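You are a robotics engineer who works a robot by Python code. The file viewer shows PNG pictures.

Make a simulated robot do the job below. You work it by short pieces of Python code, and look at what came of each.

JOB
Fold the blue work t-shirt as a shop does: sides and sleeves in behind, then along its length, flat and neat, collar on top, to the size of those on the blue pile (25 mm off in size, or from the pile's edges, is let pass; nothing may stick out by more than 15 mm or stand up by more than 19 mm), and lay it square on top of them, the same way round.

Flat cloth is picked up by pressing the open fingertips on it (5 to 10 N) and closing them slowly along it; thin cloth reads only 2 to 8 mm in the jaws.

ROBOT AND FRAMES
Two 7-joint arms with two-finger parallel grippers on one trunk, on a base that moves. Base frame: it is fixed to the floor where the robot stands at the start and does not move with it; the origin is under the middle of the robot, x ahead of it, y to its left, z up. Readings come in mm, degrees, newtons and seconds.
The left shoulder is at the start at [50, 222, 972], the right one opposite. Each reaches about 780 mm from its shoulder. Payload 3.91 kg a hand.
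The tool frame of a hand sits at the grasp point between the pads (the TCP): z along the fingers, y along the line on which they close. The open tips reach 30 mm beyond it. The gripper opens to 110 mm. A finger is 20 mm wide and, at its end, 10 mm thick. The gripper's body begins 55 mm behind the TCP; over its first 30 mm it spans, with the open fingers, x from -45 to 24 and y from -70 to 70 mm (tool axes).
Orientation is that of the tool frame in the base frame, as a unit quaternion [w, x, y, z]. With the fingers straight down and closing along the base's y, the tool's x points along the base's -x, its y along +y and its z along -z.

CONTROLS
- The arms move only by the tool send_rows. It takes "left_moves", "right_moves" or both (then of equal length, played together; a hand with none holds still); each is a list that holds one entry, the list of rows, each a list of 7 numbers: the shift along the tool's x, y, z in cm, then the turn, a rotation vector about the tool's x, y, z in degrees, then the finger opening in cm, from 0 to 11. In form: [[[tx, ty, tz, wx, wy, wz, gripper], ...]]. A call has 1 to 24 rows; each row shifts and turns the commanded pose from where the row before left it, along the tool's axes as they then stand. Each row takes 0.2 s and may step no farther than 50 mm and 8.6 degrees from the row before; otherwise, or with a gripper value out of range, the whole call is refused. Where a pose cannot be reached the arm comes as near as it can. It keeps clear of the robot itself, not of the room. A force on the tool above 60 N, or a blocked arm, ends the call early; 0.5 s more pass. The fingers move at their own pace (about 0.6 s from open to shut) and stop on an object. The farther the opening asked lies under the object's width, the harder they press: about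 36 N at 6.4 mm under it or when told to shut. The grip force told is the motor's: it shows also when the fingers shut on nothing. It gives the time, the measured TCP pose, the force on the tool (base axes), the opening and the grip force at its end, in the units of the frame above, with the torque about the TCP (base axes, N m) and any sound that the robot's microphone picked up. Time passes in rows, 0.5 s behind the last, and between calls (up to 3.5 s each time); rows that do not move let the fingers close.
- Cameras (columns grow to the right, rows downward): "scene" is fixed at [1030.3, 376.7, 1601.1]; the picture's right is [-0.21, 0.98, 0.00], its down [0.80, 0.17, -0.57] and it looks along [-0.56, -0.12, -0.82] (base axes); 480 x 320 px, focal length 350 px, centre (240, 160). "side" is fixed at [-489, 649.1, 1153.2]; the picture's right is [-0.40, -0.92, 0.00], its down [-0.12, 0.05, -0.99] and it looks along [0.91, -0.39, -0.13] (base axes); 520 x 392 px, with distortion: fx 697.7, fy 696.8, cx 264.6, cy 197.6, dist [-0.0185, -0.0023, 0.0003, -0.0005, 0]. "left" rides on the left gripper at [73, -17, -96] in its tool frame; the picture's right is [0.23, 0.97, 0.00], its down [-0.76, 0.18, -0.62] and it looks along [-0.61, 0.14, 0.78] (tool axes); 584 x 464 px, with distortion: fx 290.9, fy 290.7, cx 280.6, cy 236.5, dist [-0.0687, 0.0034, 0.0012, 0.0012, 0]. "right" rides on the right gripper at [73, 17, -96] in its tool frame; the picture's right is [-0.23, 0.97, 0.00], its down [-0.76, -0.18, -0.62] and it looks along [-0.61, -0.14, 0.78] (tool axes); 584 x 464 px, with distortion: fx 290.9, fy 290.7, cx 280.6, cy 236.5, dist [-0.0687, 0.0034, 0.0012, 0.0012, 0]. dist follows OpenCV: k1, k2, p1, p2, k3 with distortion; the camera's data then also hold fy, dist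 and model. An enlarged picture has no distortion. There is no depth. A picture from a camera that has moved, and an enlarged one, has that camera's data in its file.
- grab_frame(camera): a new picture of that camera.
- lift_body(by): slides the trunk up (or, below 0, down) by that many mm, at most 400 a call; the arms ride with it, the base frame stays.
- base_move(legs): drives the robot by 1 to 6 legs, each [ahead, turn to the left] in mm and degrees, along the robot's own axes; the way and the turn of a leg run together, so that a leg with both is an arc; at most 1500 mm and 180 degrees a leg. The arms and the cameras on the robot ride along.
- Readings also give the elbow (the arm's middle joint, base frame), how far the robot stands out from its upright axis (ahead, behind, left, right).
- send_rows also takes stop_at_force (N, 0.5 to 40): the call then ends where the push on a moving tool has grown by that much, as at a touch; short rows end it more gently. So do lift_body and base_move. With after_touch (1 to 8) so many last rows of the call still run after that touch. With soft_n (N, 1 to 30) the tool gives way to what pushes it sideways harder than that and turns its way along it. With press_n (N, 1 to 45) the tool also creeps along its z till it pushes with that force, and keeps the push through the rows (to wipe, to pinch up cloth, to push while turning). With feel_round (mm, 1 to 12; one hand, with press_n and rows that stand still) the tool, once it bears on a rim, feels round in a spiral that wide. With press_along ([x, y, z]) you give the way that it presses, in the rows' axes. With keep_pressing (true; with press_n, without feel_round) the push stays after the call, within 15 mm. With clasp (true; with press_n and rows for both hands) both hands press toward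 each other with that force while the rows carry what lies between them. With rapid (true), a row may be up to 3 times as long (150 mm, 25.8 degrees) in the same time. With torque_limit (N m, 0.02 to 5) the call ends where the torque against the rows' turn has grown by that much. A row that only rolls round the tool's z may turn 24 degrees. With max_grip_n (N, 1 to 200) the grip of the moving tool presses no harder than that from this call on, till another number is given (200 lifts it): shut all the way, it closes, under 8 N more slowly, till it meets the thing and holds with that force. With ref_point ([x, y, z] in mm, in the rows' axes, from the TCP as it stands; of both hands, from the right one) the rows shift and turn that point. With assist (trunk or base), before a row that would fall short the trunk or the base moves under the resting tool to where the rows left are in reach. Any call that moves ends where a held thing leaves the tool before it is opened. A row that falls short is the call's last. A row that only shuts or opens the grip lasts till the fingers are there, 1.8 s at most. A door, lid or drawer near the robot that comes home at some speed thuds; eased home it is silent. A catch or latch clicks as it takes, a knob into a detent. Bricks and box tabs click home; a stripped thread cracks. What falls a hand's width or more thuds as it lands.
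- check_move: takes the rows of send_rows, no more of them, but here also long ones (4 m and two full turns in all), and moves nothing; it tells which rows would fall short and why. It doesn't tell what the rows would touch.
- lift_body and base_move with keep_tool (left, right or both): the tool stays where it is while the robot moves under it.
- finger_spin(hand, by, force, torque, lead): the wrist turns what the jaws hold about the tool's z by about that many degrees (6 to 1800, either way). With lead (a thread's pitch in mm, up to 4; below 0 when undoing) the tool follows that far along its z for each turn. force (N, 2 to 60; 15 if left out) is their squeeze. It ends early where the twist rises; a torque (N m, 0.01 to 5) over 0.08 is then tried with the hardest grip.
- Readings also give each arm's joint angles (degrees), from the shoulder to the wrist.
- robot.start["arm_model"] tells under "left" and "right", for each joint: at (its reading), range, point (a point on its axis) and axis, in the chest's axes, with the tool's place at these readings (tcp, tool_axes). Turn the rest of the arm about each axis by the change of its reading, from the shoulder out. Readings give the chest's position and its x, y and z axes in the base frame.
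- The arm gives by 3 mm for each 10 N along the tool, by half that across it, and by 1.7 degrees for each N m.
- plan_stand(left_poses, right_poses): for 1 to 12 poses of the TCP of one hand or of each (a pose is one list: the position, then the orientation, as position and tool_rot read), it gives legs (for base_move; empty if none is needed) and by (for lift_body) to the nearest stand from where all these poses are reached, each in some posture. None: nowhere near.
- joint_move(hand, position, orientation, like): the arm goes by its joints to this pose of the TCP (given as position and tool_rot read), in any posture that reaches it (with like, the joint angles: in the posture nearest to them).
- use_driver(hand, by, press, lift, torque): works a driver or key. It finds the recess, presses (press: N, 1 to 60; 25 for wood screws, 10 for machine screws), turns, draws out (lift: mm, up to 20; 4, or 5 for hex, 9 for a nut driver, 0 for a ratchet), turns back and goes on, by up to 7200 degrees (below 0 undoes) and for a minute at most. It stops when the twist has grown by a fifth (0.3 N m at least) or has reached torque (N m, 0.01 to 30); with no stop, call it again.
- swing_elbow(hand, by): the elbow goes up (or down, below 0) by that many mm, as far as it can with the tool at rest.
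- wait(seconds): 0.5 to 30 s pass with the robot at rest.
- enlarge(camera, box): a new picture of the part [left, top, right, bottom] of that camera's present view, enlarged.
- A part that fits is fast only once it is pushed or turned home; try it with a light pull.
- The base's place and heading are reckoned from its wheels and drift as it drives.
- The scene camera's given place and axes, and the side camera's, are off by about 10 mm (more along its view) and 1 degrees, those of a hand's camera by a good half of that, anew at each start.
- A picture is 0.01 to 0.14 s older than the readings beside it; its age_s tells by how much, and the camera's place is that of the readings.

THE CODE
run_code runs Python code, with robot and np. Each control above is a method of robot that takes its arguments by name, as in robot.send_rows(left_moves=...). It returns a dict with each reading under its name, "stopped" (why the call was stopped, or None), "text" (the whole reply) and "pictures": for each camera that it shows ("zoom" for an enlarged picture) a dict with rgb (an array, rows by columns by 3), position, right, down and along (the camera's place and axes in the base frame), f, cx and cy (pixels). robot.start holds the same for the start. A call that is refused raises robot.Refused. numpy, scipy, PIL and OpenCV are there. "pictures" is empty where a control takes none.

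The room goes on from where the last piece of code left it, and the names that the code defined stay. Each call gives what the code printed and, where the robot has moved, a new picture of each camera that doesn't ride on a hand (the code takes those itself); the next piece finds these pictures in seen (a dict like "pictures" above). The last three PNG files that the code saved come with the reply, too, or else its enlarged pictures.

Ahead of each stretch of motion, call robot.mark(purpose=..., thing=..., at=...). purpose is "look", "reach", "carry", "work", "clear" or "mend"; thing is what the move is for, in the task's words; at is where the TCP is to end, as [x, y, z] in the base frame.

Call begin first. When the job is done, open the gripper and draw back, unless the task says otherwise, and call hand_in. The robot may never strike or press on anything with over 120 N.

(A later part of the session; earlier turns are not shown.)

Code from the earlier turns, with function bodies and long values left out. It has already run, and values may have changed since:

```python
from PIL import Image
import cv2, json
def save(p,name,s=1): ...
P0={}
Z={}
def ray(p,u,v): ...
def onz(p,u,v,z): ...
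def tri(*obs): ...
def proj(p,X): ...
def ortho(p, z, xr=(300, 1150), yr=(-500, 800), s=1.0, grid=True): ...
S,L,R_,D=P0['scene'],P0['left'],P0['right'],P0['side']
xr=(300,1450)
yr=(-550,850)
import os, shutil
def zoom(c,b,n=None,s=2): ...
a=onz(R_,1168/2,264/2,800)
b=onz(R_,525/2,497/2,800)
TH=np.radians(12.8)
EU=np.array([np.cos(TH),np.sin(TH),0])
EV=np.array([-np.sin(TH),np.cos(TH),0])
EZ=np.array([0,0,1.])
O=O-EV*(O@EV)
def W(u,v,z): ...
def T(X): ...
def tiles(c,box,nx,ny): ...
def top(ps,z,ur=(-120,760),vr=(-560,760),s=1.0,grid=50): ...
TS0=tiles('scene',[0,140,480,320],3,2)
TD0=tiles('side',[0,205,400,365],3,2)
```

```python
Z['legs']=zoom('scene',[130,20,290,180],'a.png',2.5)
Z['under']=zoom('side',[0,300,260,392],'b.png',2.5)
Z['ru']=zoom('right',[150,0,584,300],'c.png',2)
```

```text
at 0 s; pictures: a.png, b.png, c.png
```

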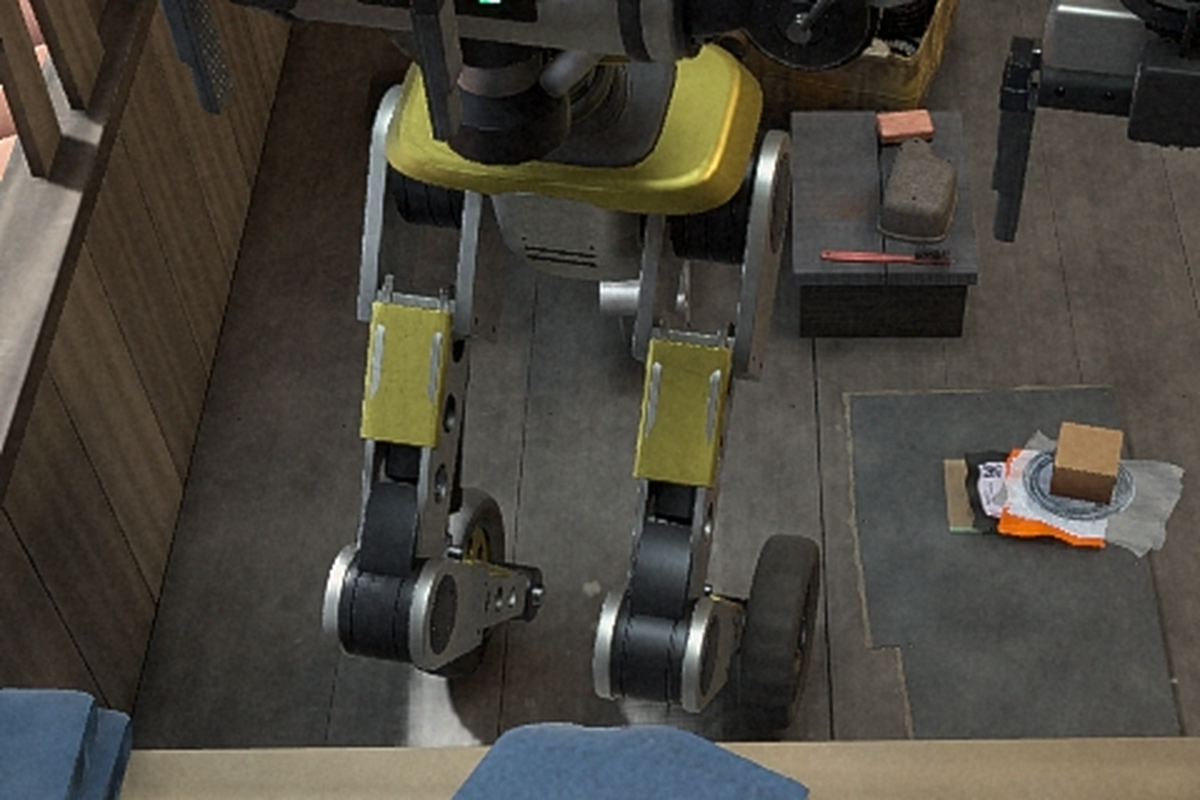

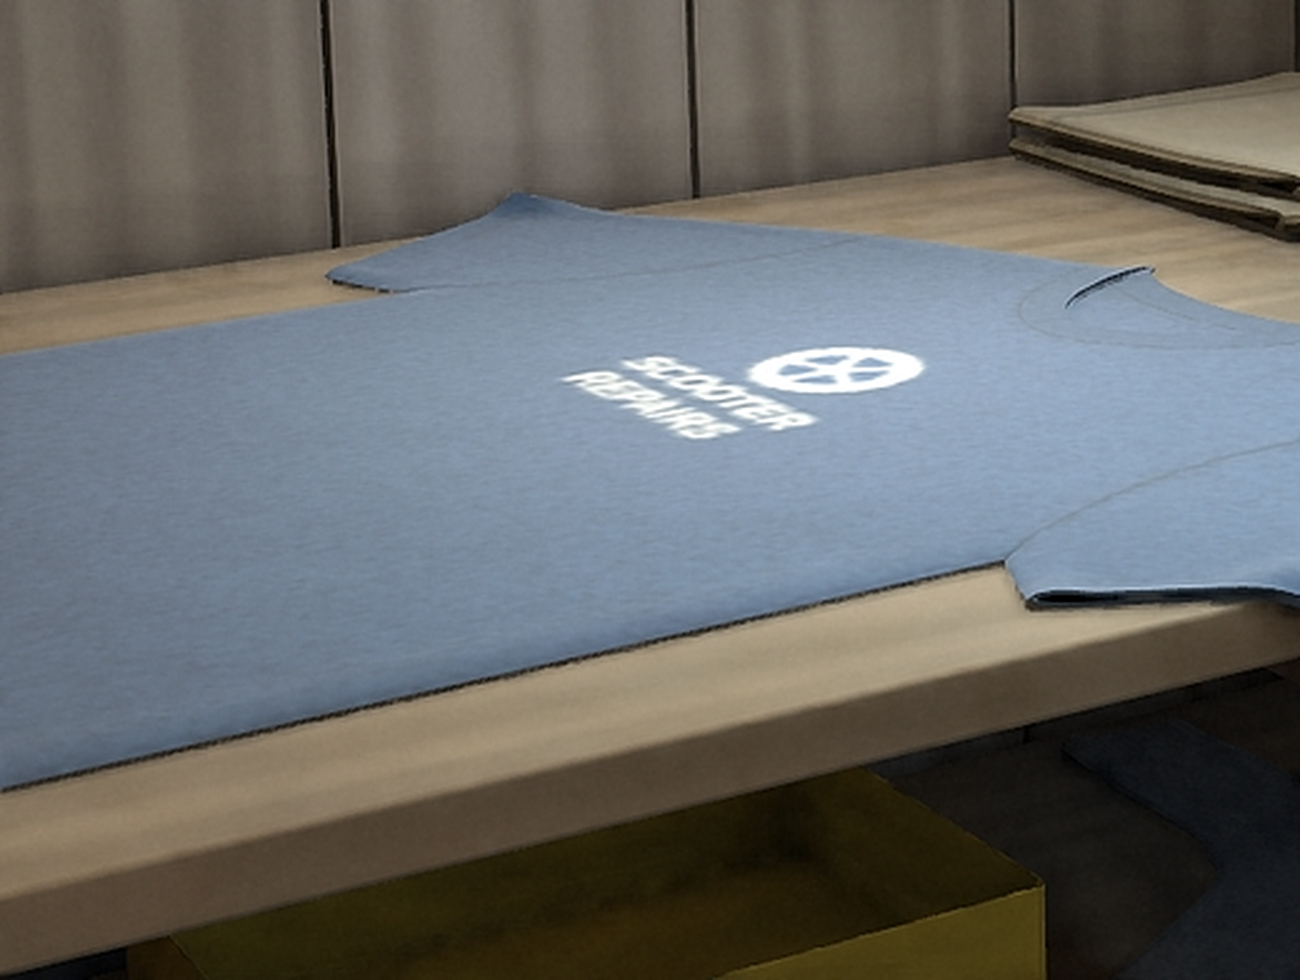

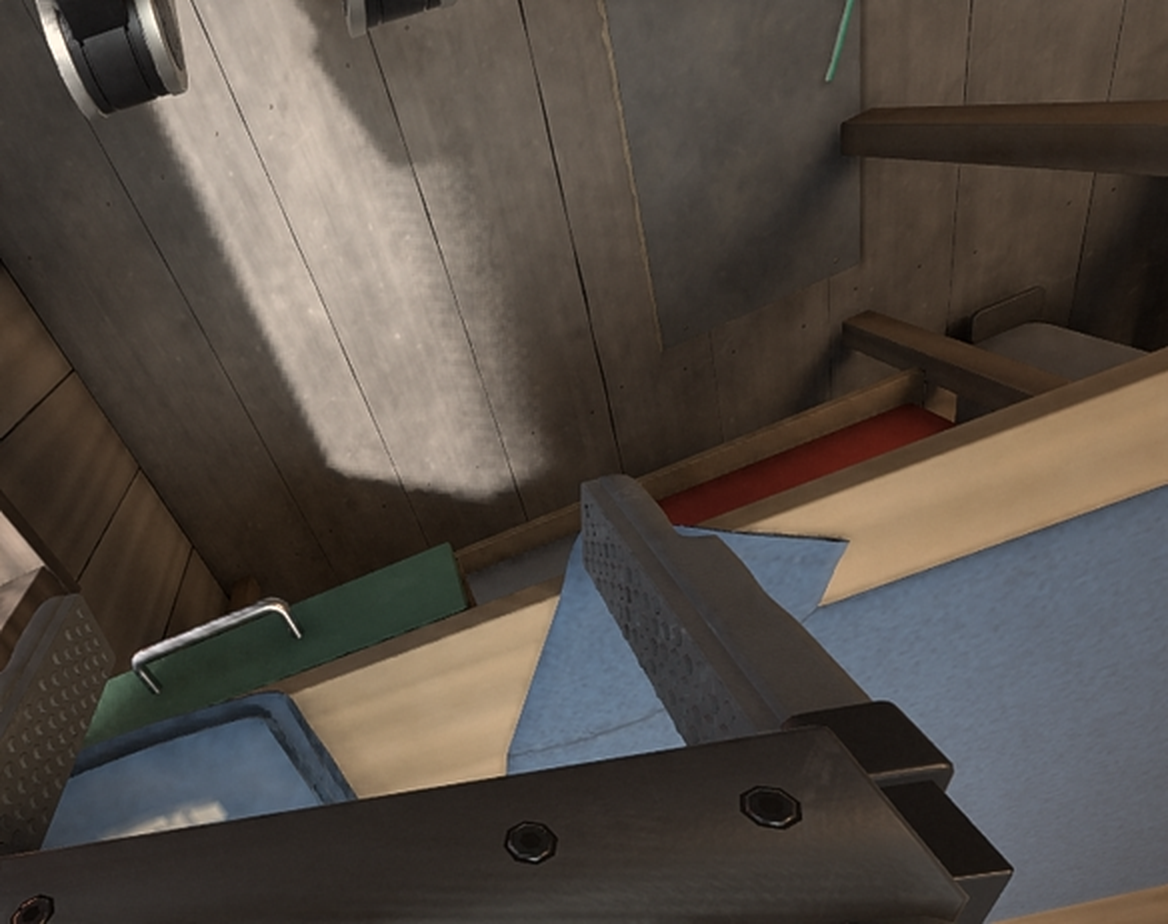

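```python
ru=Z['ru'];lg=Z['legs']
print('right knee',tri((lg,378/2.5,640/2.5),(ru,125/2,85/2)))
print('right knee front bottom',tri((lg,378/2.5,660/2.5),(ru,128/2,108/2)))
print('left knee',tri((lg,650/2.5,700/2.5),(ru,400/2,20/2)))
print('wheel',onz(lg,785/2.5,610/2.5,100))
for n,(u,v) in {'front leg foot':(843,123),'front leg foot b':(843,155),'back leg':(845,325),'wall a':(0,265),'wall b':(225,590),'right back leg':(240,582)}.items():
    print(n,T(onz(ru,u/2,v/2,0)).round())
print('front leg L',T(onz(L,703/2,170/2,0)).round(),T(onz(L,683/2,308/2,0)).round())
print('wall scene',T(onz(lg,290/2.5,30/2.5,0)).round(),T(onz(lg,135/2.5,700/2.5,0)).round())
print('handle',T(tri((ru,283/2,605/2),(Z['s2'],470,313))[0]),tri((ru,283/2,605/2),(Z['s2'],470,313)))
print('drawer corner',T(tri((ru,448/2,545/2),(Z['s2'],321,391))[0]))
for z in (100,200,300,400): print('shelf edge',z,T(onz(ru,910/2,372/2,z)).round(),T(onz(ru,460/2,550/2,z)).round())
for z in (200,300,400,500,600): print('yellow box corner',z,T(onz(Z['under'],1043/2.5,885/2.5,z)).round())
print('sill',T(tri((S,292/3,165/3),(R_,283/2,408/2))[0]),tri((S,292/3,165/3),(R_,283/2,408/2)))
print('robot',T([0,0,0]))
print('box behind',T(onz(lg,800/2.5,337/2.5,0)),T(onz(lg,963/2.5,337/2.5,0)),'litter',T(onz(lg,950/2.5,530/2.5,0)),T(onz(lg,1150/2.5,550/2.5,0)),'cord',T(onz(S,990/3,470/3,0)),T(onz(S,1115/3,395/3,0)))
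Image.fromarray(top([S,L,R_][:1],0,(-1400,800),(-700,1300),0.5,100)).save('a.png')
Image.fromarray(top([L],0,(-1400,800),(-700,1300),0.5,100)).save('b.png')
Image.fromarray(top([R_],0,(-1400,800),(-700,1300),0.5,100)).save('c.png')
```

```text
right knee (array([ 201.4, -131.9,  373.8]), [2.8, 2.8])
right knee front bottom (array([ 215. , -134.1,  362.1]), [7.1, 7.1])
left knee (array([213.9, 114.7, 370.6]), [3.6, 3.6])
wheel [-113.00798717  175.63730199  100.        ]
front leg foot [  8. 593.   0.]
front leg foot b [ 46. 592.   0.]
back leg [282. 591.   0.]
wall a [-357. -541.    0.]
wall b [ 277. -536.    0.]
right back leg [ 274. -500.    0.]
front leg L [ 21. 599.   0.] [293. 596.   0.]
wall scene [-1831.  -518.     0.] [-596. -526.    0.]
handle [ -46.18241672 -179.88245976  734.9       ] (array([543. , -61.1, 734.9]), [0.7, 0.7])
drawer corner [ -7.92249926 -50.74985847 682.7       ]
shelf edge 100 [346. 625. 100.] [338. -77. 100.]
shelf edge 200 [287. 565. 200.] [280. -71. 200.]
shelf edge 300 [227. 505. 300.] [221. -66. 300.]
shelf edge 400 [168. 445. 400.] [163. -61. 400.]
yellow box corner 200 [1102. -475.  200.]
yellow box corner 300 [ 893. -348.  300.]
yellow box corner 400 [ 683. -220.  400.]
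yellow box corner 500 [473. -92. 500.]
yellow box corner 600 [264.  35. 600.]
sill [-229.15114625 -202.09808526  986.3       ] (array([ 369.5, -123.3,  986.3]), [26.3, 26.3])
robot [-5.62151903e+02  1.07577868e-13  0.00000000e+00]
box behind [-1157.77231256   232.1740761      0.        ] [-1154.25121885   443.85919909     0.        ] litter [-8.27772392e+02  4.00224472e+02 -2.27373675e-13] [-793.01539541  634.14168169    0.        ] cord [-599.36177665  661.74533728    0.        ] [-775.27625913  936.61071099    0.        ]
at 0 s; pictures: a.png, b.png, c.png
```

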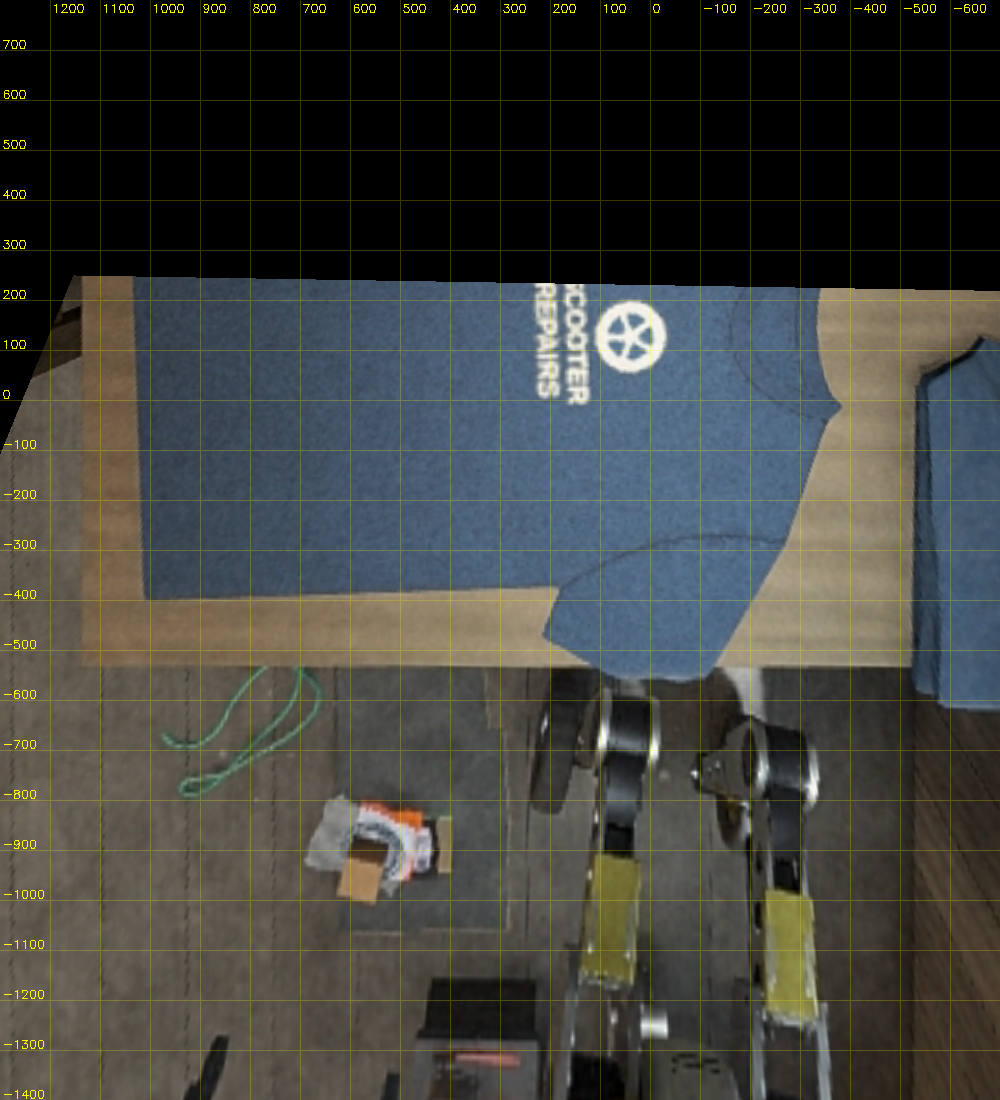

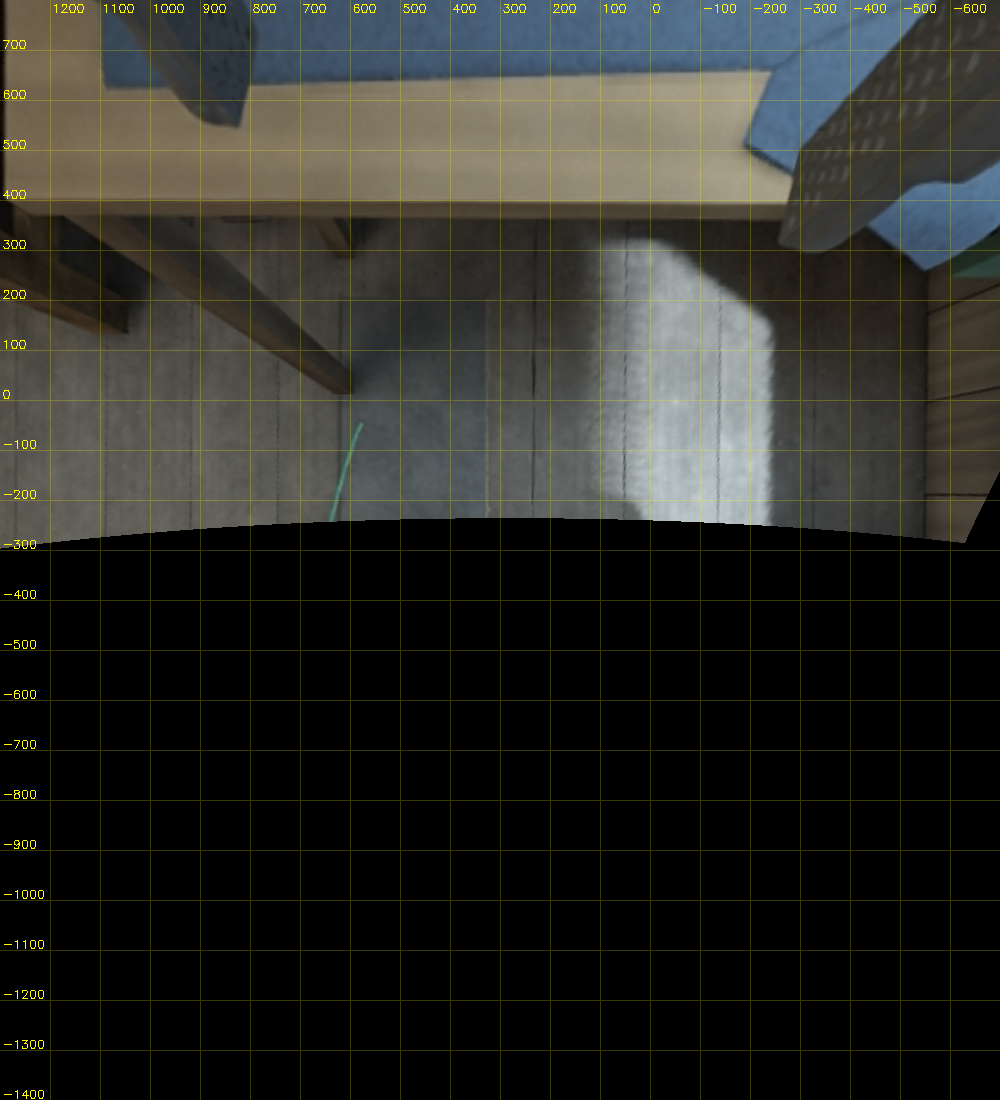

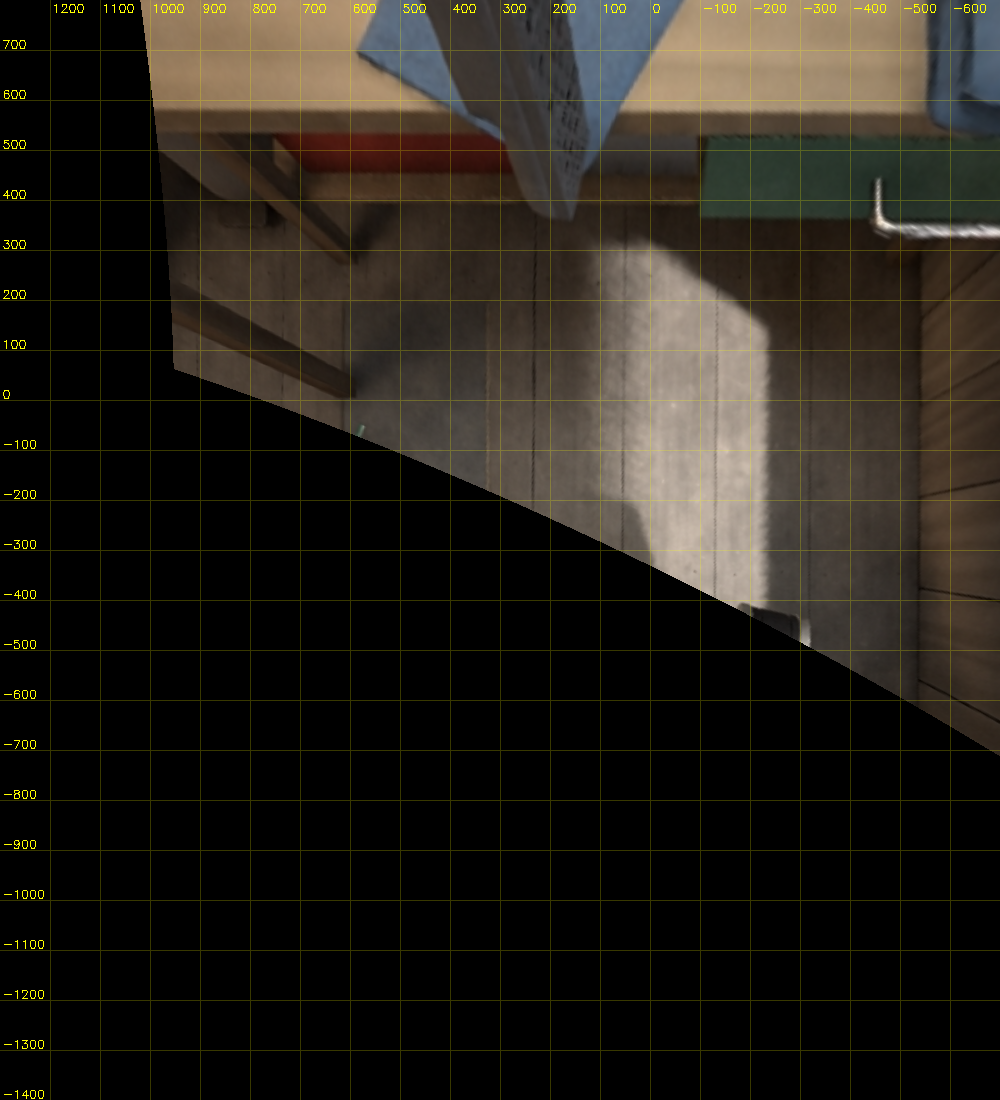

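```python
def ony(p,u,v,y):
    o,d=ray(p,u,v);return o+d*(y-o[1])/d[1]
print('pelvis front mid',ony(lg,545/2.5,203/2.5,0),'lower',ony(lg,560/2.5,278/2.5,0))
print('pelvis corner',[onz(lg,700/2.5,212/2.5,z).round() for z in (600,700,750,800)],[onz(lg,395/2.5,170/2.5,z).round() for z in (600,700,750,800)])
Z['t']=zoom('scene',[120,0,300,90],'a.png',2.5)
Z['t2']=zoom('side',[330,150,520,392],'b.png',2)
Z['t3']=zoom('scene',[0,0,150,160],'c.png',2.5)
from scipy.spatial.transform import Rotation as Rot
AM=robot.start['arm_model']
def fk(h,q):
    m=AM[h];Rm=np.eye(3);t=np.zeros(3);pts=[];axs=[]
    for i in range(7):
        a=np.array(m['axis'][i],float);a/=np.linalg.norm(a);p=np.array(m['point'][i],float)
        pts.append(Rm@p+t);axs.append(Rm@a)
        Ri=Rot.from_rotvec(a*np.radians(q[i]-m['at'][i])).as_matrix()
        t=Rm@(p-Ri@p)+t;Rm=Rm@Ri
    return Rm@np.array(m['tcp'])+t,Rm@np.array(m['tool_axes']).T,np.array(pts),np.array(axs)
for h in('left','right'):
    p,Rm,pts,axs=fk(h,AM[h]['at']);print(h,p,np.linalg.norm(pts[3]-pts[1]),np.linalg.norm(pts[5]-pts[3]),np.linalg.norm(p-pts[5]))
    for q4 in(2,10,20,40,90,144):
        q=list(AM[h]['at']);q[3]=q4;pts=fk(h,q)[2];print(q4,round(np.linalg.norm(pts[5]-pts[1])),end='; ')
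    print();p,Rm,pts,axs=fk(h,[0]*7);print(p.round(),Rm.round(2),pts.round(),axs.round(2))
```

```text
pelvis front mid [  2.5686661    0.         711.21089512] lower [-11.55745114   0.         623.73560819]
pelvis corner [array([-142.,   87.,  600.]), array([-25., 116., 700.]), array([ 34., 130., 750.]), array([ 92., 145., 800.])] [array([-141., -188.,  600.]), array([ -24., -132.,  700.]), array([  34., -104.,  750.]), array([ 93., -75., 800.])]
left [361.3 427.2 107.3] 298.29418365097234 288.69840664610535 190.00065789359783
2 586; 10 587; 20 584; 40 564; 90 442; 144 219; 
[  50.  222. -776.] [[-1.  0.  0.]
 [ 0.  1.  0.]
 [-0.  0. -1.]] [[  50.  158.    0.]
 [  50.  222.    0.]
 [  50.  222.  -89.]
 [  70.  222. -298.]
 [  50.  222. -390.]
 [  50.  222. -586.]
 [  50.  222. -641.]] [[ 0. -1.  0.]
 [ 1.  0. -0.]
 [ 0. -0.  1.]
 [ 0. -1. -0.]
 [-0. -0.  1.]
 [ 0. -1. -0.]
 [-0. -0.  1.]]
right [340.4  24.1 108.5] 298.304994929686 288.727986173838 190.00021052619917
2 586; 10 587; 20 584; 40 564; 90 442; 144 219; 
[  50. -222. -776.] [[-1.  0.  0.]
 [ 0.  1. -0.]
 [-0. -0. -1.]] [[  50. -158.    0.]
 [  50. -222.    0.]
 [  50. -222.  -89.]
 [  70. -222. -298.]
 [  50. -222. -390.]
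 [  50. -222. -586.]
 [  50. -222. -641.]] [[ 0. -1.  0.]
 [-1.  0.  0.]
 [-0. -0. -1.]
 [-0. -1.  0.]
 [-0. -0. -1.]
 [-0. -1.  0.]
 [ 0. -0. -1.]]
at 0 s; pictures: a.png, b.png, c.png
```

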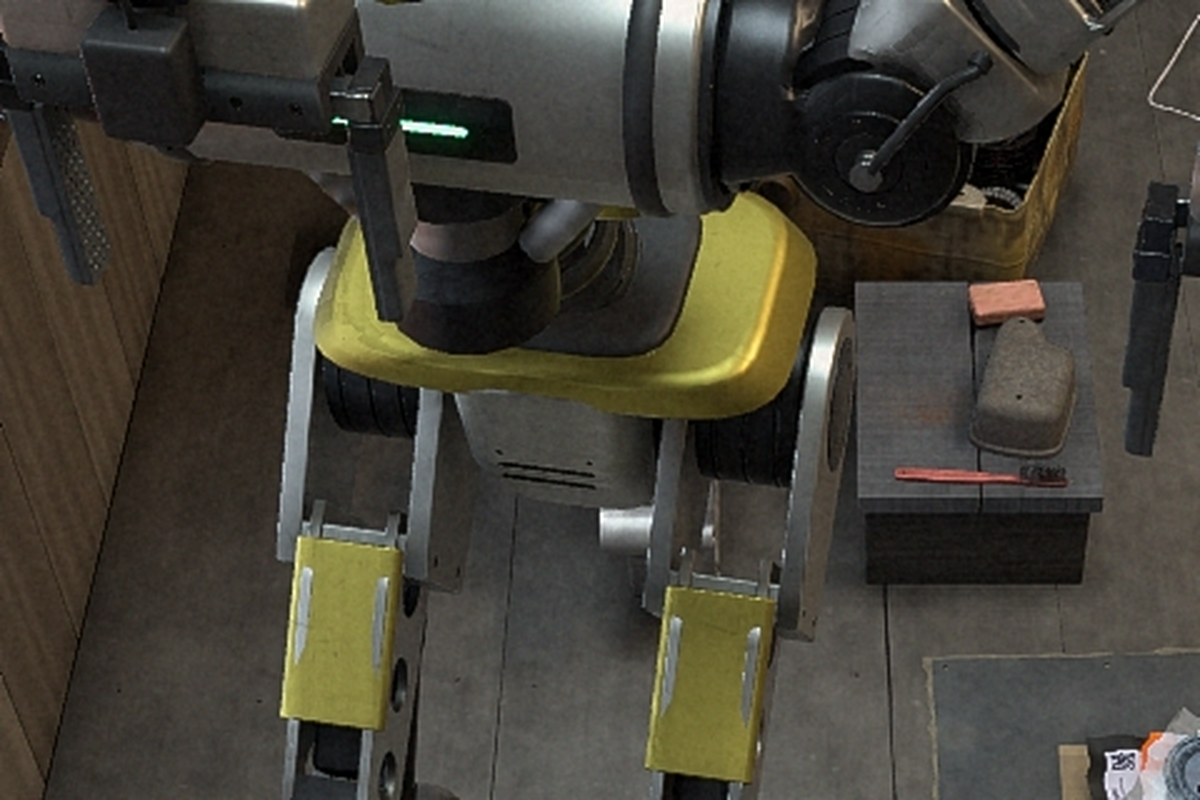

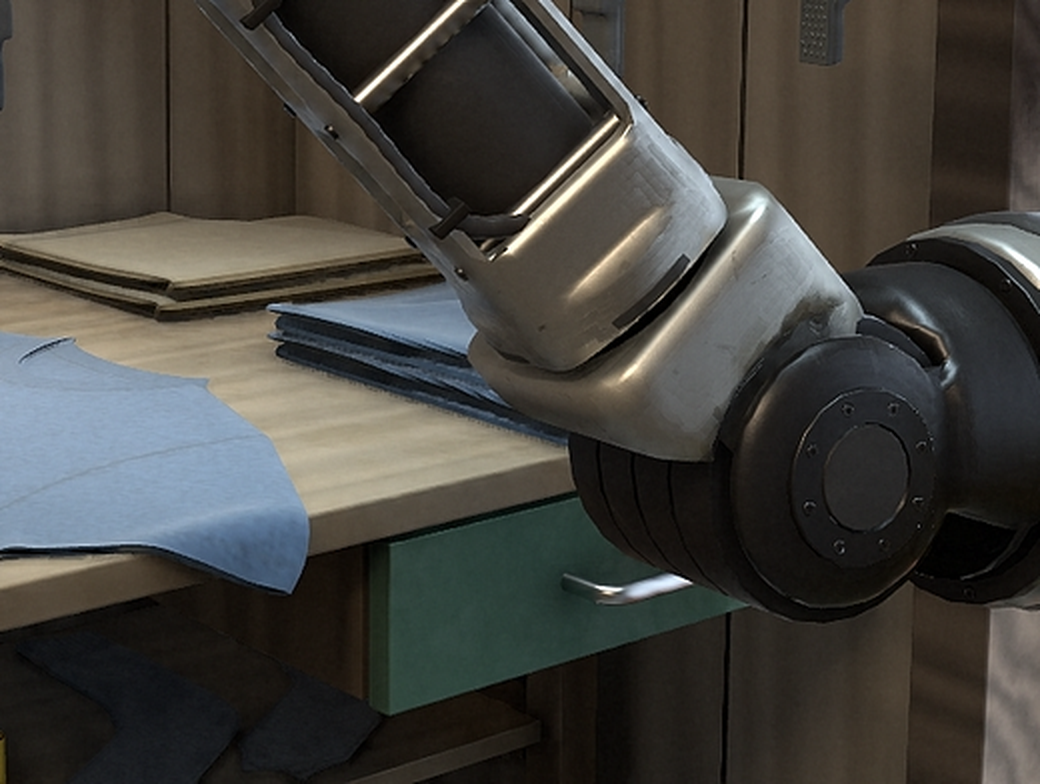

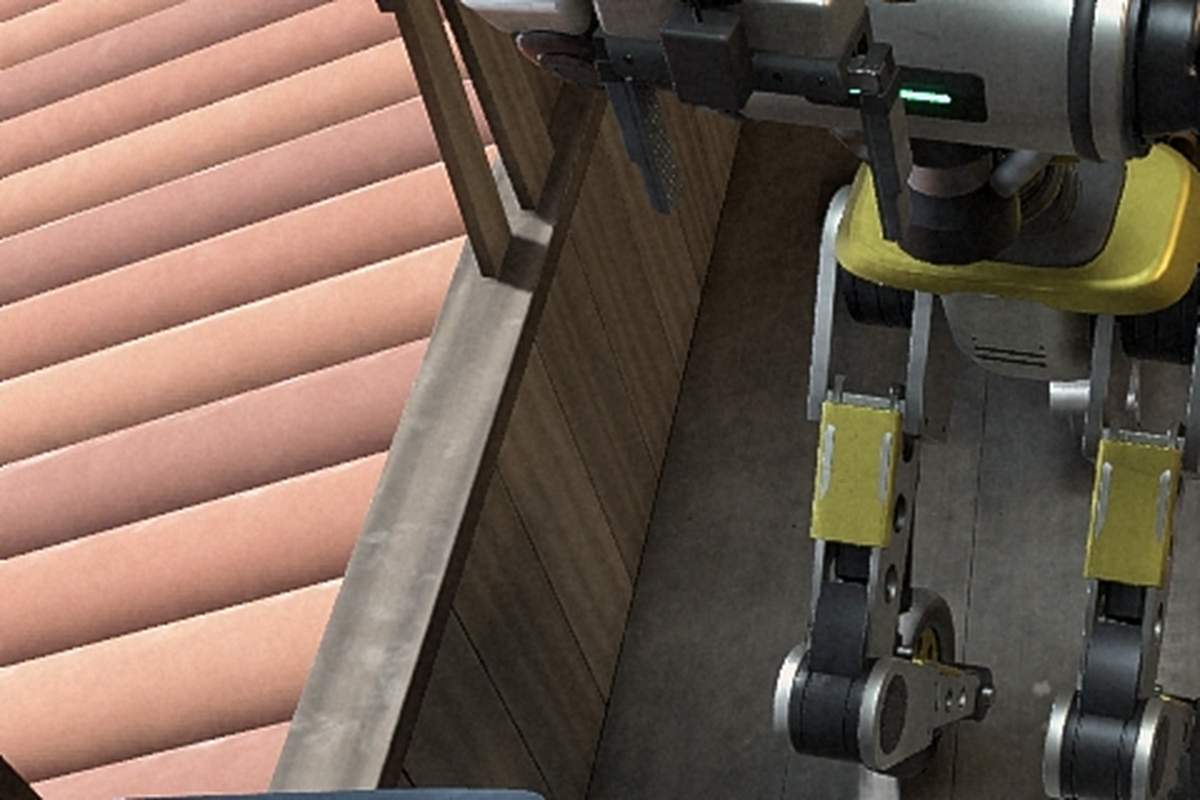

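```python
def q2R(q): return Rot.from_quat([q[1],q[2],q[3],q[0]]).as_matrix()
def R2q(Rm):
    q=Rot.from_matrix(Rm).as_quat();return [q[3],q[0],q[1],q[2]]
ST=dict(robot.start)
def pose(h,st=None):
    st=st or ST;return np.array(st[h+'_position'],float),q2R(st[h+'_tool_rot'])
ims=[]
for h in('left','right'):
    p,Rm=pose(h)
    row=[]
    for sy in(-1,1):
        pts=np.array([p+Rm@np.array([x,sy*y,30]) for x,y in((10,55),(-10,55),(-10,65),(10,65))])
        c=proj(P0[h],pts).mean(0)
        z=zoom(h,[int(c[0]-50),int(c[1]-30),int(c[0]+50),int(c[1]+50)])
        im=np.ascontiguousarray(z['rgb']).astype(np.uint8).copy()
        im=np.clip(im.astype(float)*1.6,0,255).astype(np.uint8)
        cv2.polylines(im,[proj(z,pts).round().astype(np.int32)],True,(255,0,0),1)
        row.append(im)
    ims.append(np.hstack(row))
Image.fromarray(np.vstack(ims)).save('a.png')
from scipy.optimize import least_squares
def ik(h,p,Rm,q0=None,tries=1,margin=4):
    rg=np.array(AM[h]['range']);lo,hi=rg[:,0]+margin,rg[:,1]-margin;lo[3]=12
    best=None;rs=np.random.RandomState(0)
    for t in range(tries):
        qs=np.clip(np.array(q0 if (q0 is not None) else AM[h]['at'],float),lo+.1,hi-.1) if t==0 else rs.uniform(lo,hi)
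        def f(q):
            a,b,_,_=fk(h,q);return np.r_[a-p,Rot.from_matrix(b@Rm.T).as_rotvec()*200,(q-qs)*0.003]
        r=least_squares(f,qs,bounds=(lo,hi),max_nfev=60)
        e=np.linalg.norm(r.fun[:6])
        if best is None or e<best[0]: best=(e,r.x)
        if e<0.5:break
    return best
def toolR(xdir_deg,tilt_u=0,tilt_v=0):
    # table frame; xdir: heading of the tool x axis (180 = camera toward robot); tilt_u: fingers point toward +u; tilt_v toward +v
    a=np.radians(xdir_deg);x=np.array([np.cos(a),np.sin(a),0]);z=np.array([0,0,-1.]);Rm=np.c_[x,np.cross(z,x),z]
    return Rot.from_rotvec(np.radians([tilt_v,-tilt_u,0])).as_matrix()@Rm
print(toolR(180,30,0)[:,2],toolR(180,0,30)[:,2])
def Rz(d): return Rot.from_euler('z',d,degrees=True).as_matrix()
def tochest(stand,p,Rm):
    u0,v0,ph,lift=stand;Q=Rz(ph).T
    return Q@(np.array(p,float)-[u0,v0,972+lift]),Q@Rm
```

```text
[ 0.5        0.        -0.8660254] [ 0.         0.5       -0.8660254]
at 0 s; pictures: a.png
```

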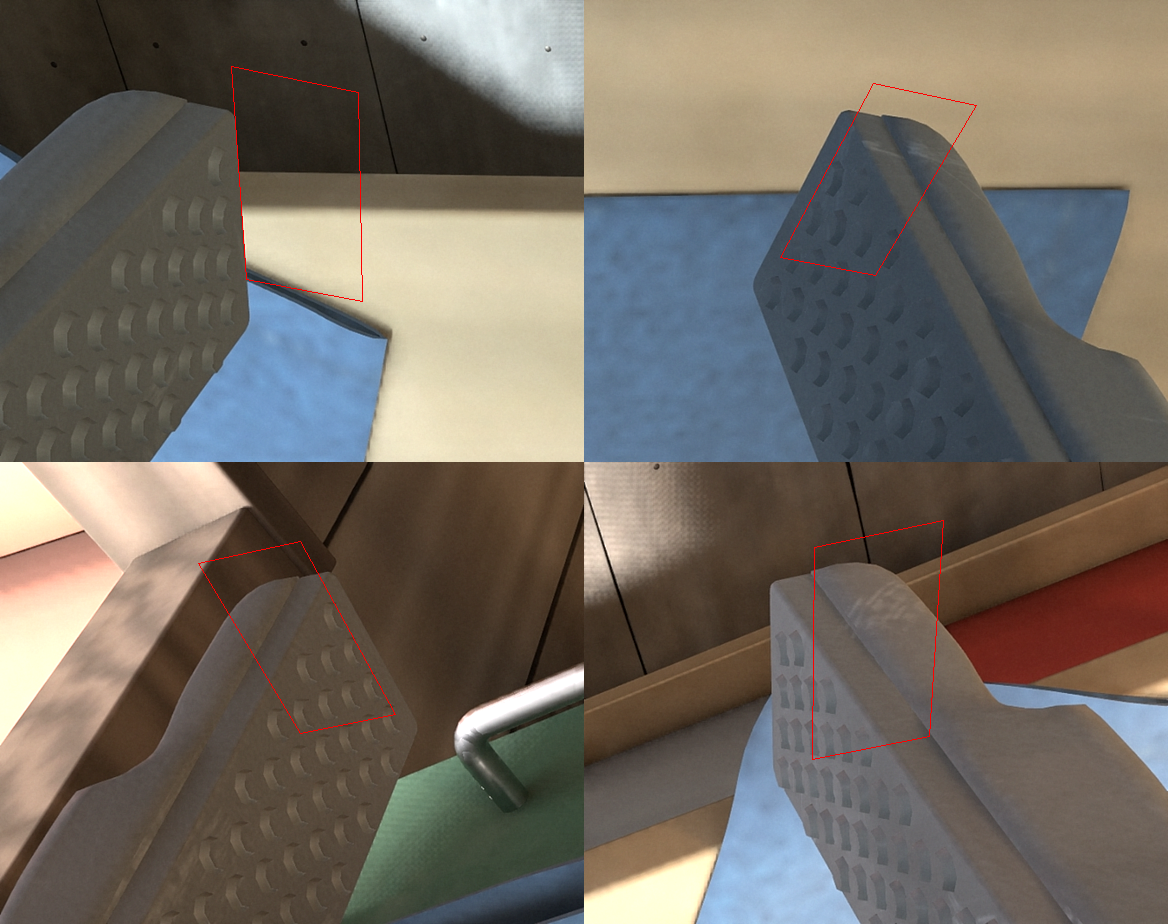

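```python
FZ={}
for h in('left','right'):
    p,Rm=pose(h)
    for sy in(-1,1):
        pts=np.array([p+Rm@np.array([x,sy*y,30]) for x,y in((10,55),(-10,55),(-10,65),(10,65))])
        c=proj(P0[h],pts).mean(0)
        FZ[h,sy]=zoom(h,[int(c[0]-50),int(c[1]-30),int(c[0]+50),int(c[1]+50)])
def crops(cam,Xs,half=14,name='a.png',gain=1.3,cols=3,P=None):
    P=P or P0[cam];out=[];zs=[]
    for X in Xs:
        c=proj(P,X)[0];Hh,Ww=P['rgb'].shape[:2]
        hw=Ww/12;hh=Hh/12
        l=int(np.clip(c[0]-hw,0,Ww-2*hw));t=int(np.clip(c[1]-hh,0,Hh-2*hh))
        z=zoom(cam,[l,t,int(l+2*hw),int(t+2*hh)]);zs.append(z)
        im=np.clip(np.array(z['rgb'],float)*gain,0,255).astype(np.uint8)
        q=proj(z,X)[0];cv2.drawMarker(im,(int(round(q[0])),int(round(q[1]))),(255,0,0),0,8,1)
        print(cam,len(zs)-1,'pred',q.round(1),im.shape)
        out.append(im)
    while len(out)%cols: out.append(np.zeros_like(out[0]))
    Image.fromarray(np.vstack([np.hstack(out[i:i+cols]) for i in range(0,len(out),cols)])).save(name)
    return zs
tips=[pose(h)[0]+pose(h)[1]@np.array([0,sy*58,30]) for h in('left','right') for sy in(-1,1)]
ZS=crops('scene',tips+[W(79,160,803),W(31,178,803),W(259,-120,803),W(66,574,803),W(0,637,800)],name='a.png',gain=1.6)
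ZD=crops('side',tips+[W(79,160,803),W(259,-120,803)],name='b.png',gain=1.5)
```

```text
scene 0 pred [240.2 162.5] (320, 480, 3)
scene 1 pred [245.  161.6] (320, 480, 3)
scene 2 pred [245.8 164.6] (320, 480, 3)
scene 3 pred [240.1 164.8] (320, 480, 3)
scene 4 pred [241.1 161.4] (320, 480, 3)
scene 5 pred [242.8 162.5] (320, 480, 3)
scene 6 pred [242.  163.9] (320, 480, 3)
scene 7 pred [242.4 163.6] (320, 480, 3)
scene 8 pred [240.4 166.1] (320, 480, 3)
side 0 pred [262.6 198.3] (392, 520, 3)
side 1 pred [266.3 201.8] (392, 520, 3)
side 2 pred [266.2 200.6] (392, 520, 3)
side 3 pred [263.2 202.4] (392, 520, 3)
side 4 pred [263.8 202.4] (392, 520, 3)
side 5 pred [263.  202.1] (392, 520, 3)
at 0 s; pictures: a.png, b.png
```

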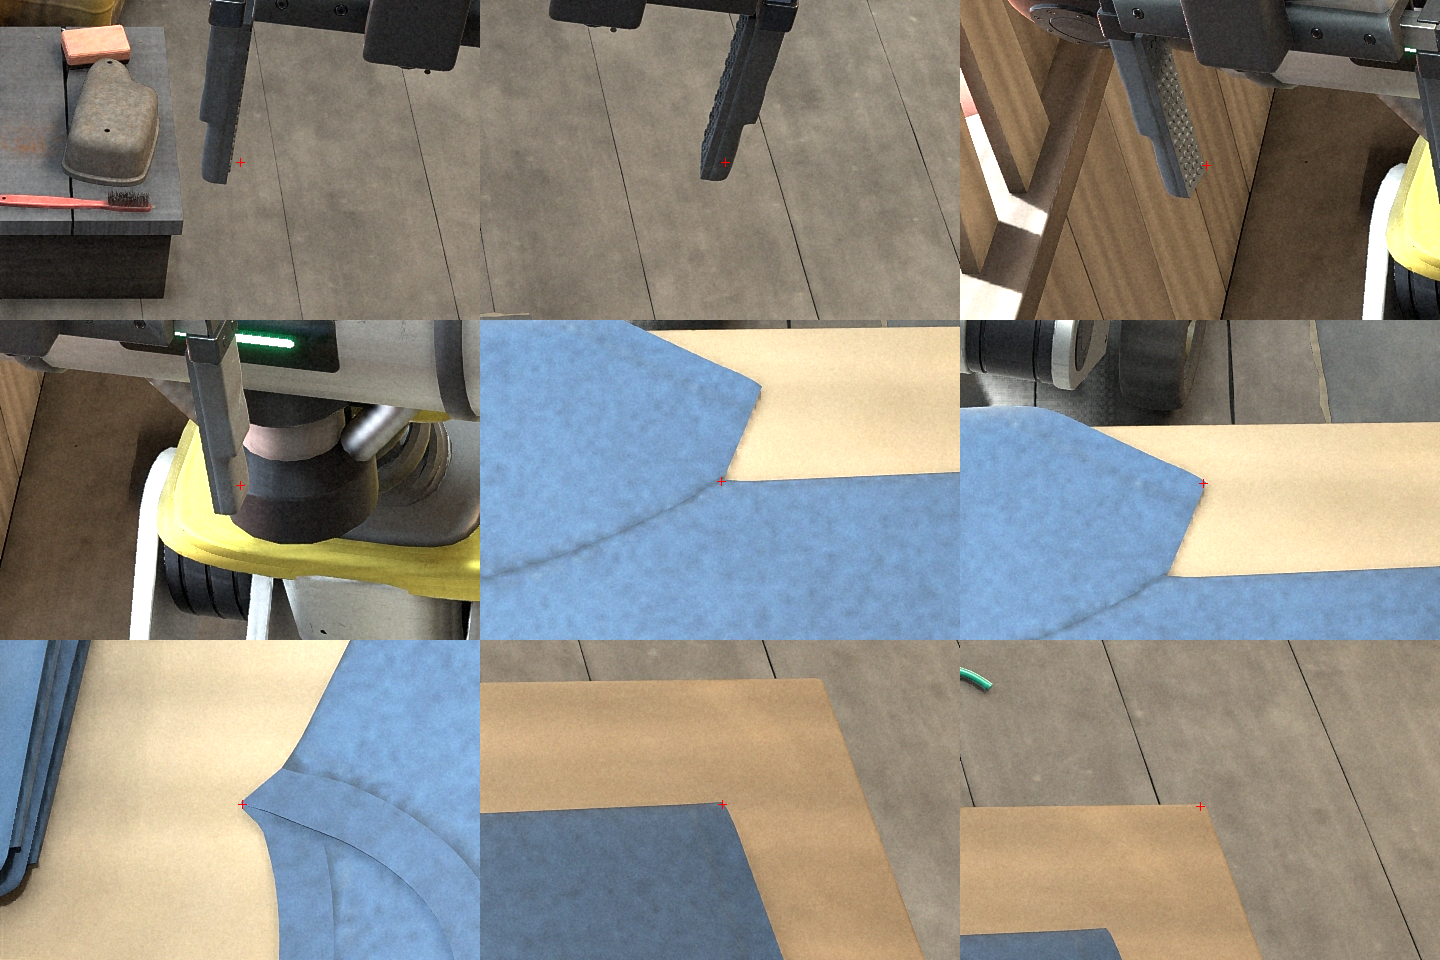

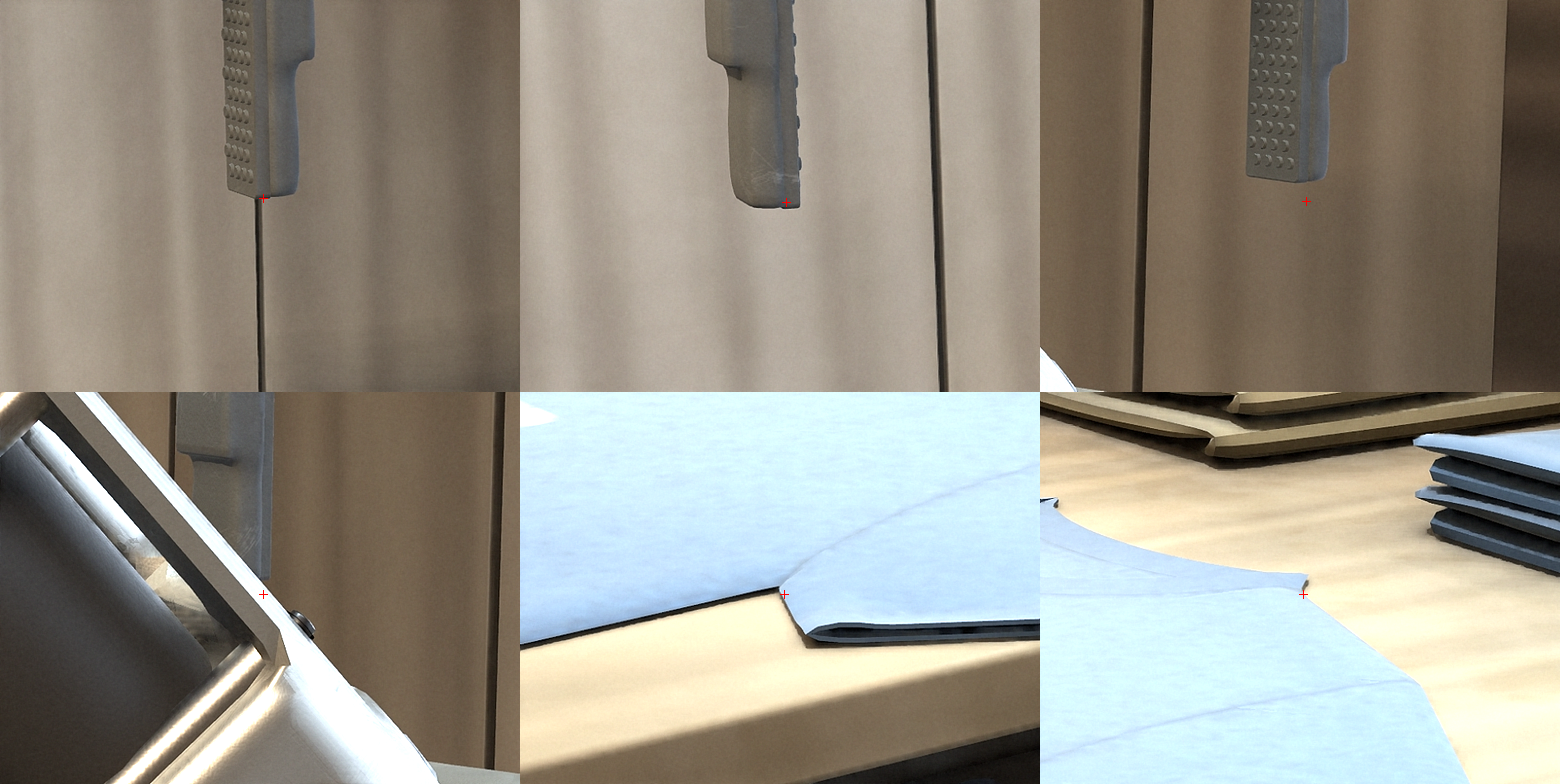

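```python
CAL={c:np.zeros(6) for c in('scene','side','left','right')}
def fix(p,cam,c=None):
    c=CAL[cam] if c is None else c
    B=np.c_[p['right'],p['down'],p['along']];B2=B@Rot.from_rotvec(np.radians(c[3:])).as_matrix()
    q=dict(p);q['position']=np.array(p['position'])+B@c[:3];q['right'],q['down'],q['along']=B2.T
    return q
def tp(h,x,y,st=None): p,Rm=pose(h,st);return p+Rm@np.array([x,y,30.])
KN=[('left',FZ['left',-1],tp('left',10,-55),(234,112)),('left',FZ['left',-1],tp('left',-10,-55),(250,322)),
('left',FZ['left',1],tp('left',10,55),(259,111)),('left',FZ['left',1],tp('left',-10,55),(169,287)),
('right',FZ['right',-1],tp('right',10,-55),(334,111)),('right',FZ['right',-1],tp('right',-10,-55),(418,266)),
('right',FZ['right',1],tp('right',10,55),(187,121)),('right',FZ['right',1],tp('right',-10,55),(191,318)),
('scene',ZS[0],tp('left',-10,-55),(228,183)),('scene',ZS[1],tp('left',-10,55),(220,178)),('scene',ZS[2],tp('right',-10,-55),(229,197)),('scene',ZS[2],tp('right',10,-55),(245,172)),('scene',ZS[3],tp('right',-10,55),(214,192)),
('side',ZD[0],tp('left',-10,-55),(228,188)),('side',ZD[0],tp('left',10,-55),(255,198)),('side',ZD[1],tp('left',10,55),(280,207)),('side',ZD[2],tp('right',-10,-55),(206,175)),('side',ZD[2],tp('right',10,-55),(255,182))]
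UN={'armpit':[('scene',ZS[4],(242,161)),('side',ZD[4],(259,193)),('left',L,(165.5,223.5)),('right',ru,(410,303))],
'cuff':[('scene',ZS[5],(244,162)),('side',ZD[4],(288,245)),('left',FZ['left',-1],(388,338)),('right',ru,(424,270.5))],
'neck':[('scene',ZS[6],(243,163)),('side',ZD[5],(268,183))],
'hem':[('scene',ZS[7],(244,162)),('left',FZ['left',1],(545,190))],
'corner':[('scene',ZS[8],(247,164)),('left',L,(486.5,181))],
'logo':[('scene',S,(649/3,883/3)),('side',Z['s1'],(334,154))],
'pilesh':[('scene',Z['p2'],(344,179)),('side',Z['p3'],(87.5,131))],
'tip':[('left',L,(76,148)),('side',Z['s2'],(254,312))],
'leg1':[('left',L,(351.5,85)),('right',ru,(421.5,61.5))],
'leg2':[('left',L,(341.5,154)),('right',ru,(422.5,162.5))],
'cord':[('left',L,(349.5,66)),('right',ru,(415,40))]}
cams=list(CAL);names=list(UN)
X0=np.concatenate([np.zeros(24),[800.]]+[tri(*[(p,*uv) for c,p,uv in UN[n]])[0] for n in names])
ZOFF={'armpit':4,'cuff':3,'neck':4,'hem':3,'corner':0,'logo':4}
def res(x):
    C={c:x[6*i:6*i+6] for i,c in enumerate(cams)};r=[]
    for c in cams:
        s=(7,0.7) if c in('scene','side') else (4,0.4)
        r+=list(C[c][:3]/s[0])+list(C[c][3:]/s[1])
    def e(c,p,X,uv,mm):
        q=fix(p,c,C[c]);d=np.linalg.norm(X-q['position'])
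        return (proj(q,X)[0]-uv)/p['f']*d/np.hypot(mm,d*0.0012)
    for c,p,X,uv in KN: r+=list(e(c,p,X,uv,0.8))
    for i,n in enumerate(names):
        X=x[25+3*i:28+3*i]
        for c,p,uv in UN[n]: r+=list(e(c,p,X,uv,1.2))
        if n in ZOFF: r.append((X[2]-x[24]-ZOFF[n])/1.2)
        if n in('leg1','leg2','cord'): r.append((X[2]-2)/4)
    return np.array(r)
sol=least_squares(res,X0,loss='soft_l1');x=sol.x
for i,c in enumerate(cams): CAL[c]=x[6*i:6*i+6];print(c,CAL[c].round(2))
print('table z',x[24],'rms',np.sqrt(np.mean(sol.fun**2)),'max',abs(sol.fun).max())
for i,n in enumerate(names): print(n,T(x[25+3*i:28+3*i]).round(1))
ZT=x[24]
for c,p,pts in(('scene',S,[(1256/3,500/3),(350/3,509/3)]),('left',L,[(973/2,362/2),(300/2,349/2)]),('right',R_,[(1168/2,264/2),(525/2,497/2)])):
    print(c,[T(onz(fix(p,c),*q,ZT)).round(1) for q in pts])
```

```text
scene [ 4.97 -0.68 -1.79  0.13 -0.13  0.78]
side [ 0.76 -6.91 -8.08 -0.58  0.14  0.44]
left [ 6.15 -2.78  8.52  0.22 -0.21  0.44]
right [ 0.09 -1.58 -8.29 -0.2   0.02  0.47]
table z 797.8769872400803 rms 0.5885732884469203 max 2.608958097218149
armpit [ 74.6 163.3 801.4]
cuff [ 29.  181.3 801.3]
neck [ 252.6 -121.7  801.8]
hem [ 67.9 577.2 801. ]
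corner [  1.7 642.5 797.6]
logo [326.6  89.8 802.1]
pilesh [ 284.6 -194.2  834.1]
tip [-39.1  46.9 771.7]
leg1 [ 16.2 602.9   1.3]
leg2 [289.7 598.2   2.6]
cord [-42.2 587.5   2.3]
scene [array([  3.7, 641.3, 797.9]), array([ -13.7, -189.7,  797.9])]
left [array([  1.1, 641.7, 797.9]), array([ -7.2, 159.9, 797.9])]
right [array([ -1.1, 318. , 797.9]), array([ -10.3, -191. ,  797.9])]
at 0 s; pictures: none, as the robot has not moved
```

```python
corner=W(1.7,642.5,0)
TH=np.radians(11.87);EU=np.array([np.cos(TH),np.sin(TH),0]);EV=np.array([-np.sin(TH),np.cos(TH),0])
O=corner-EV*(corner@EV)
for i,n in enumerate(names): print(n,T(x[25+3*i:28+3*i]).round(1))
print('robot',T([0.8,-2.5,0]))
TS0f=[fix(p,'scene') for p in TS0];TD0f=[fix(p,'side') for p in TD0]
Image.fromarray(top(TS0f,802,(-80,400),(-180,660),1.7)).save('o1.png')
Image.fromarray(top(TD0f,802,(-80,760),(-300,560),1.3)).save('o2.png')
Image.fromarray(top(TS0f,833,(-80,420),(-560,-100),2)).save('o3.png')
```

```text
armpit [ 80.7 173.6 801.4]
cuff [ 34.7 190.8 801.3]
neck [ 263.2 -108.4  801.8]
hem [ 67.2 587.3 801. ]
corner [  0.  651.6 797.6]
logo [333.8 104.3 802.1]
pilesh [ 296.5 -180.4  834.1]
tip [-31.1  55.3 771.7]
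leg1 [ 15.2 612.2   1.3]
leg2 [288.7 612.    2.6]
cord [-43.  595.8   2.3]
robot [-553.0806427   -2.6110955    0.       ]
at 0 s; pictures: o1.png, o2.png, o3.png
```

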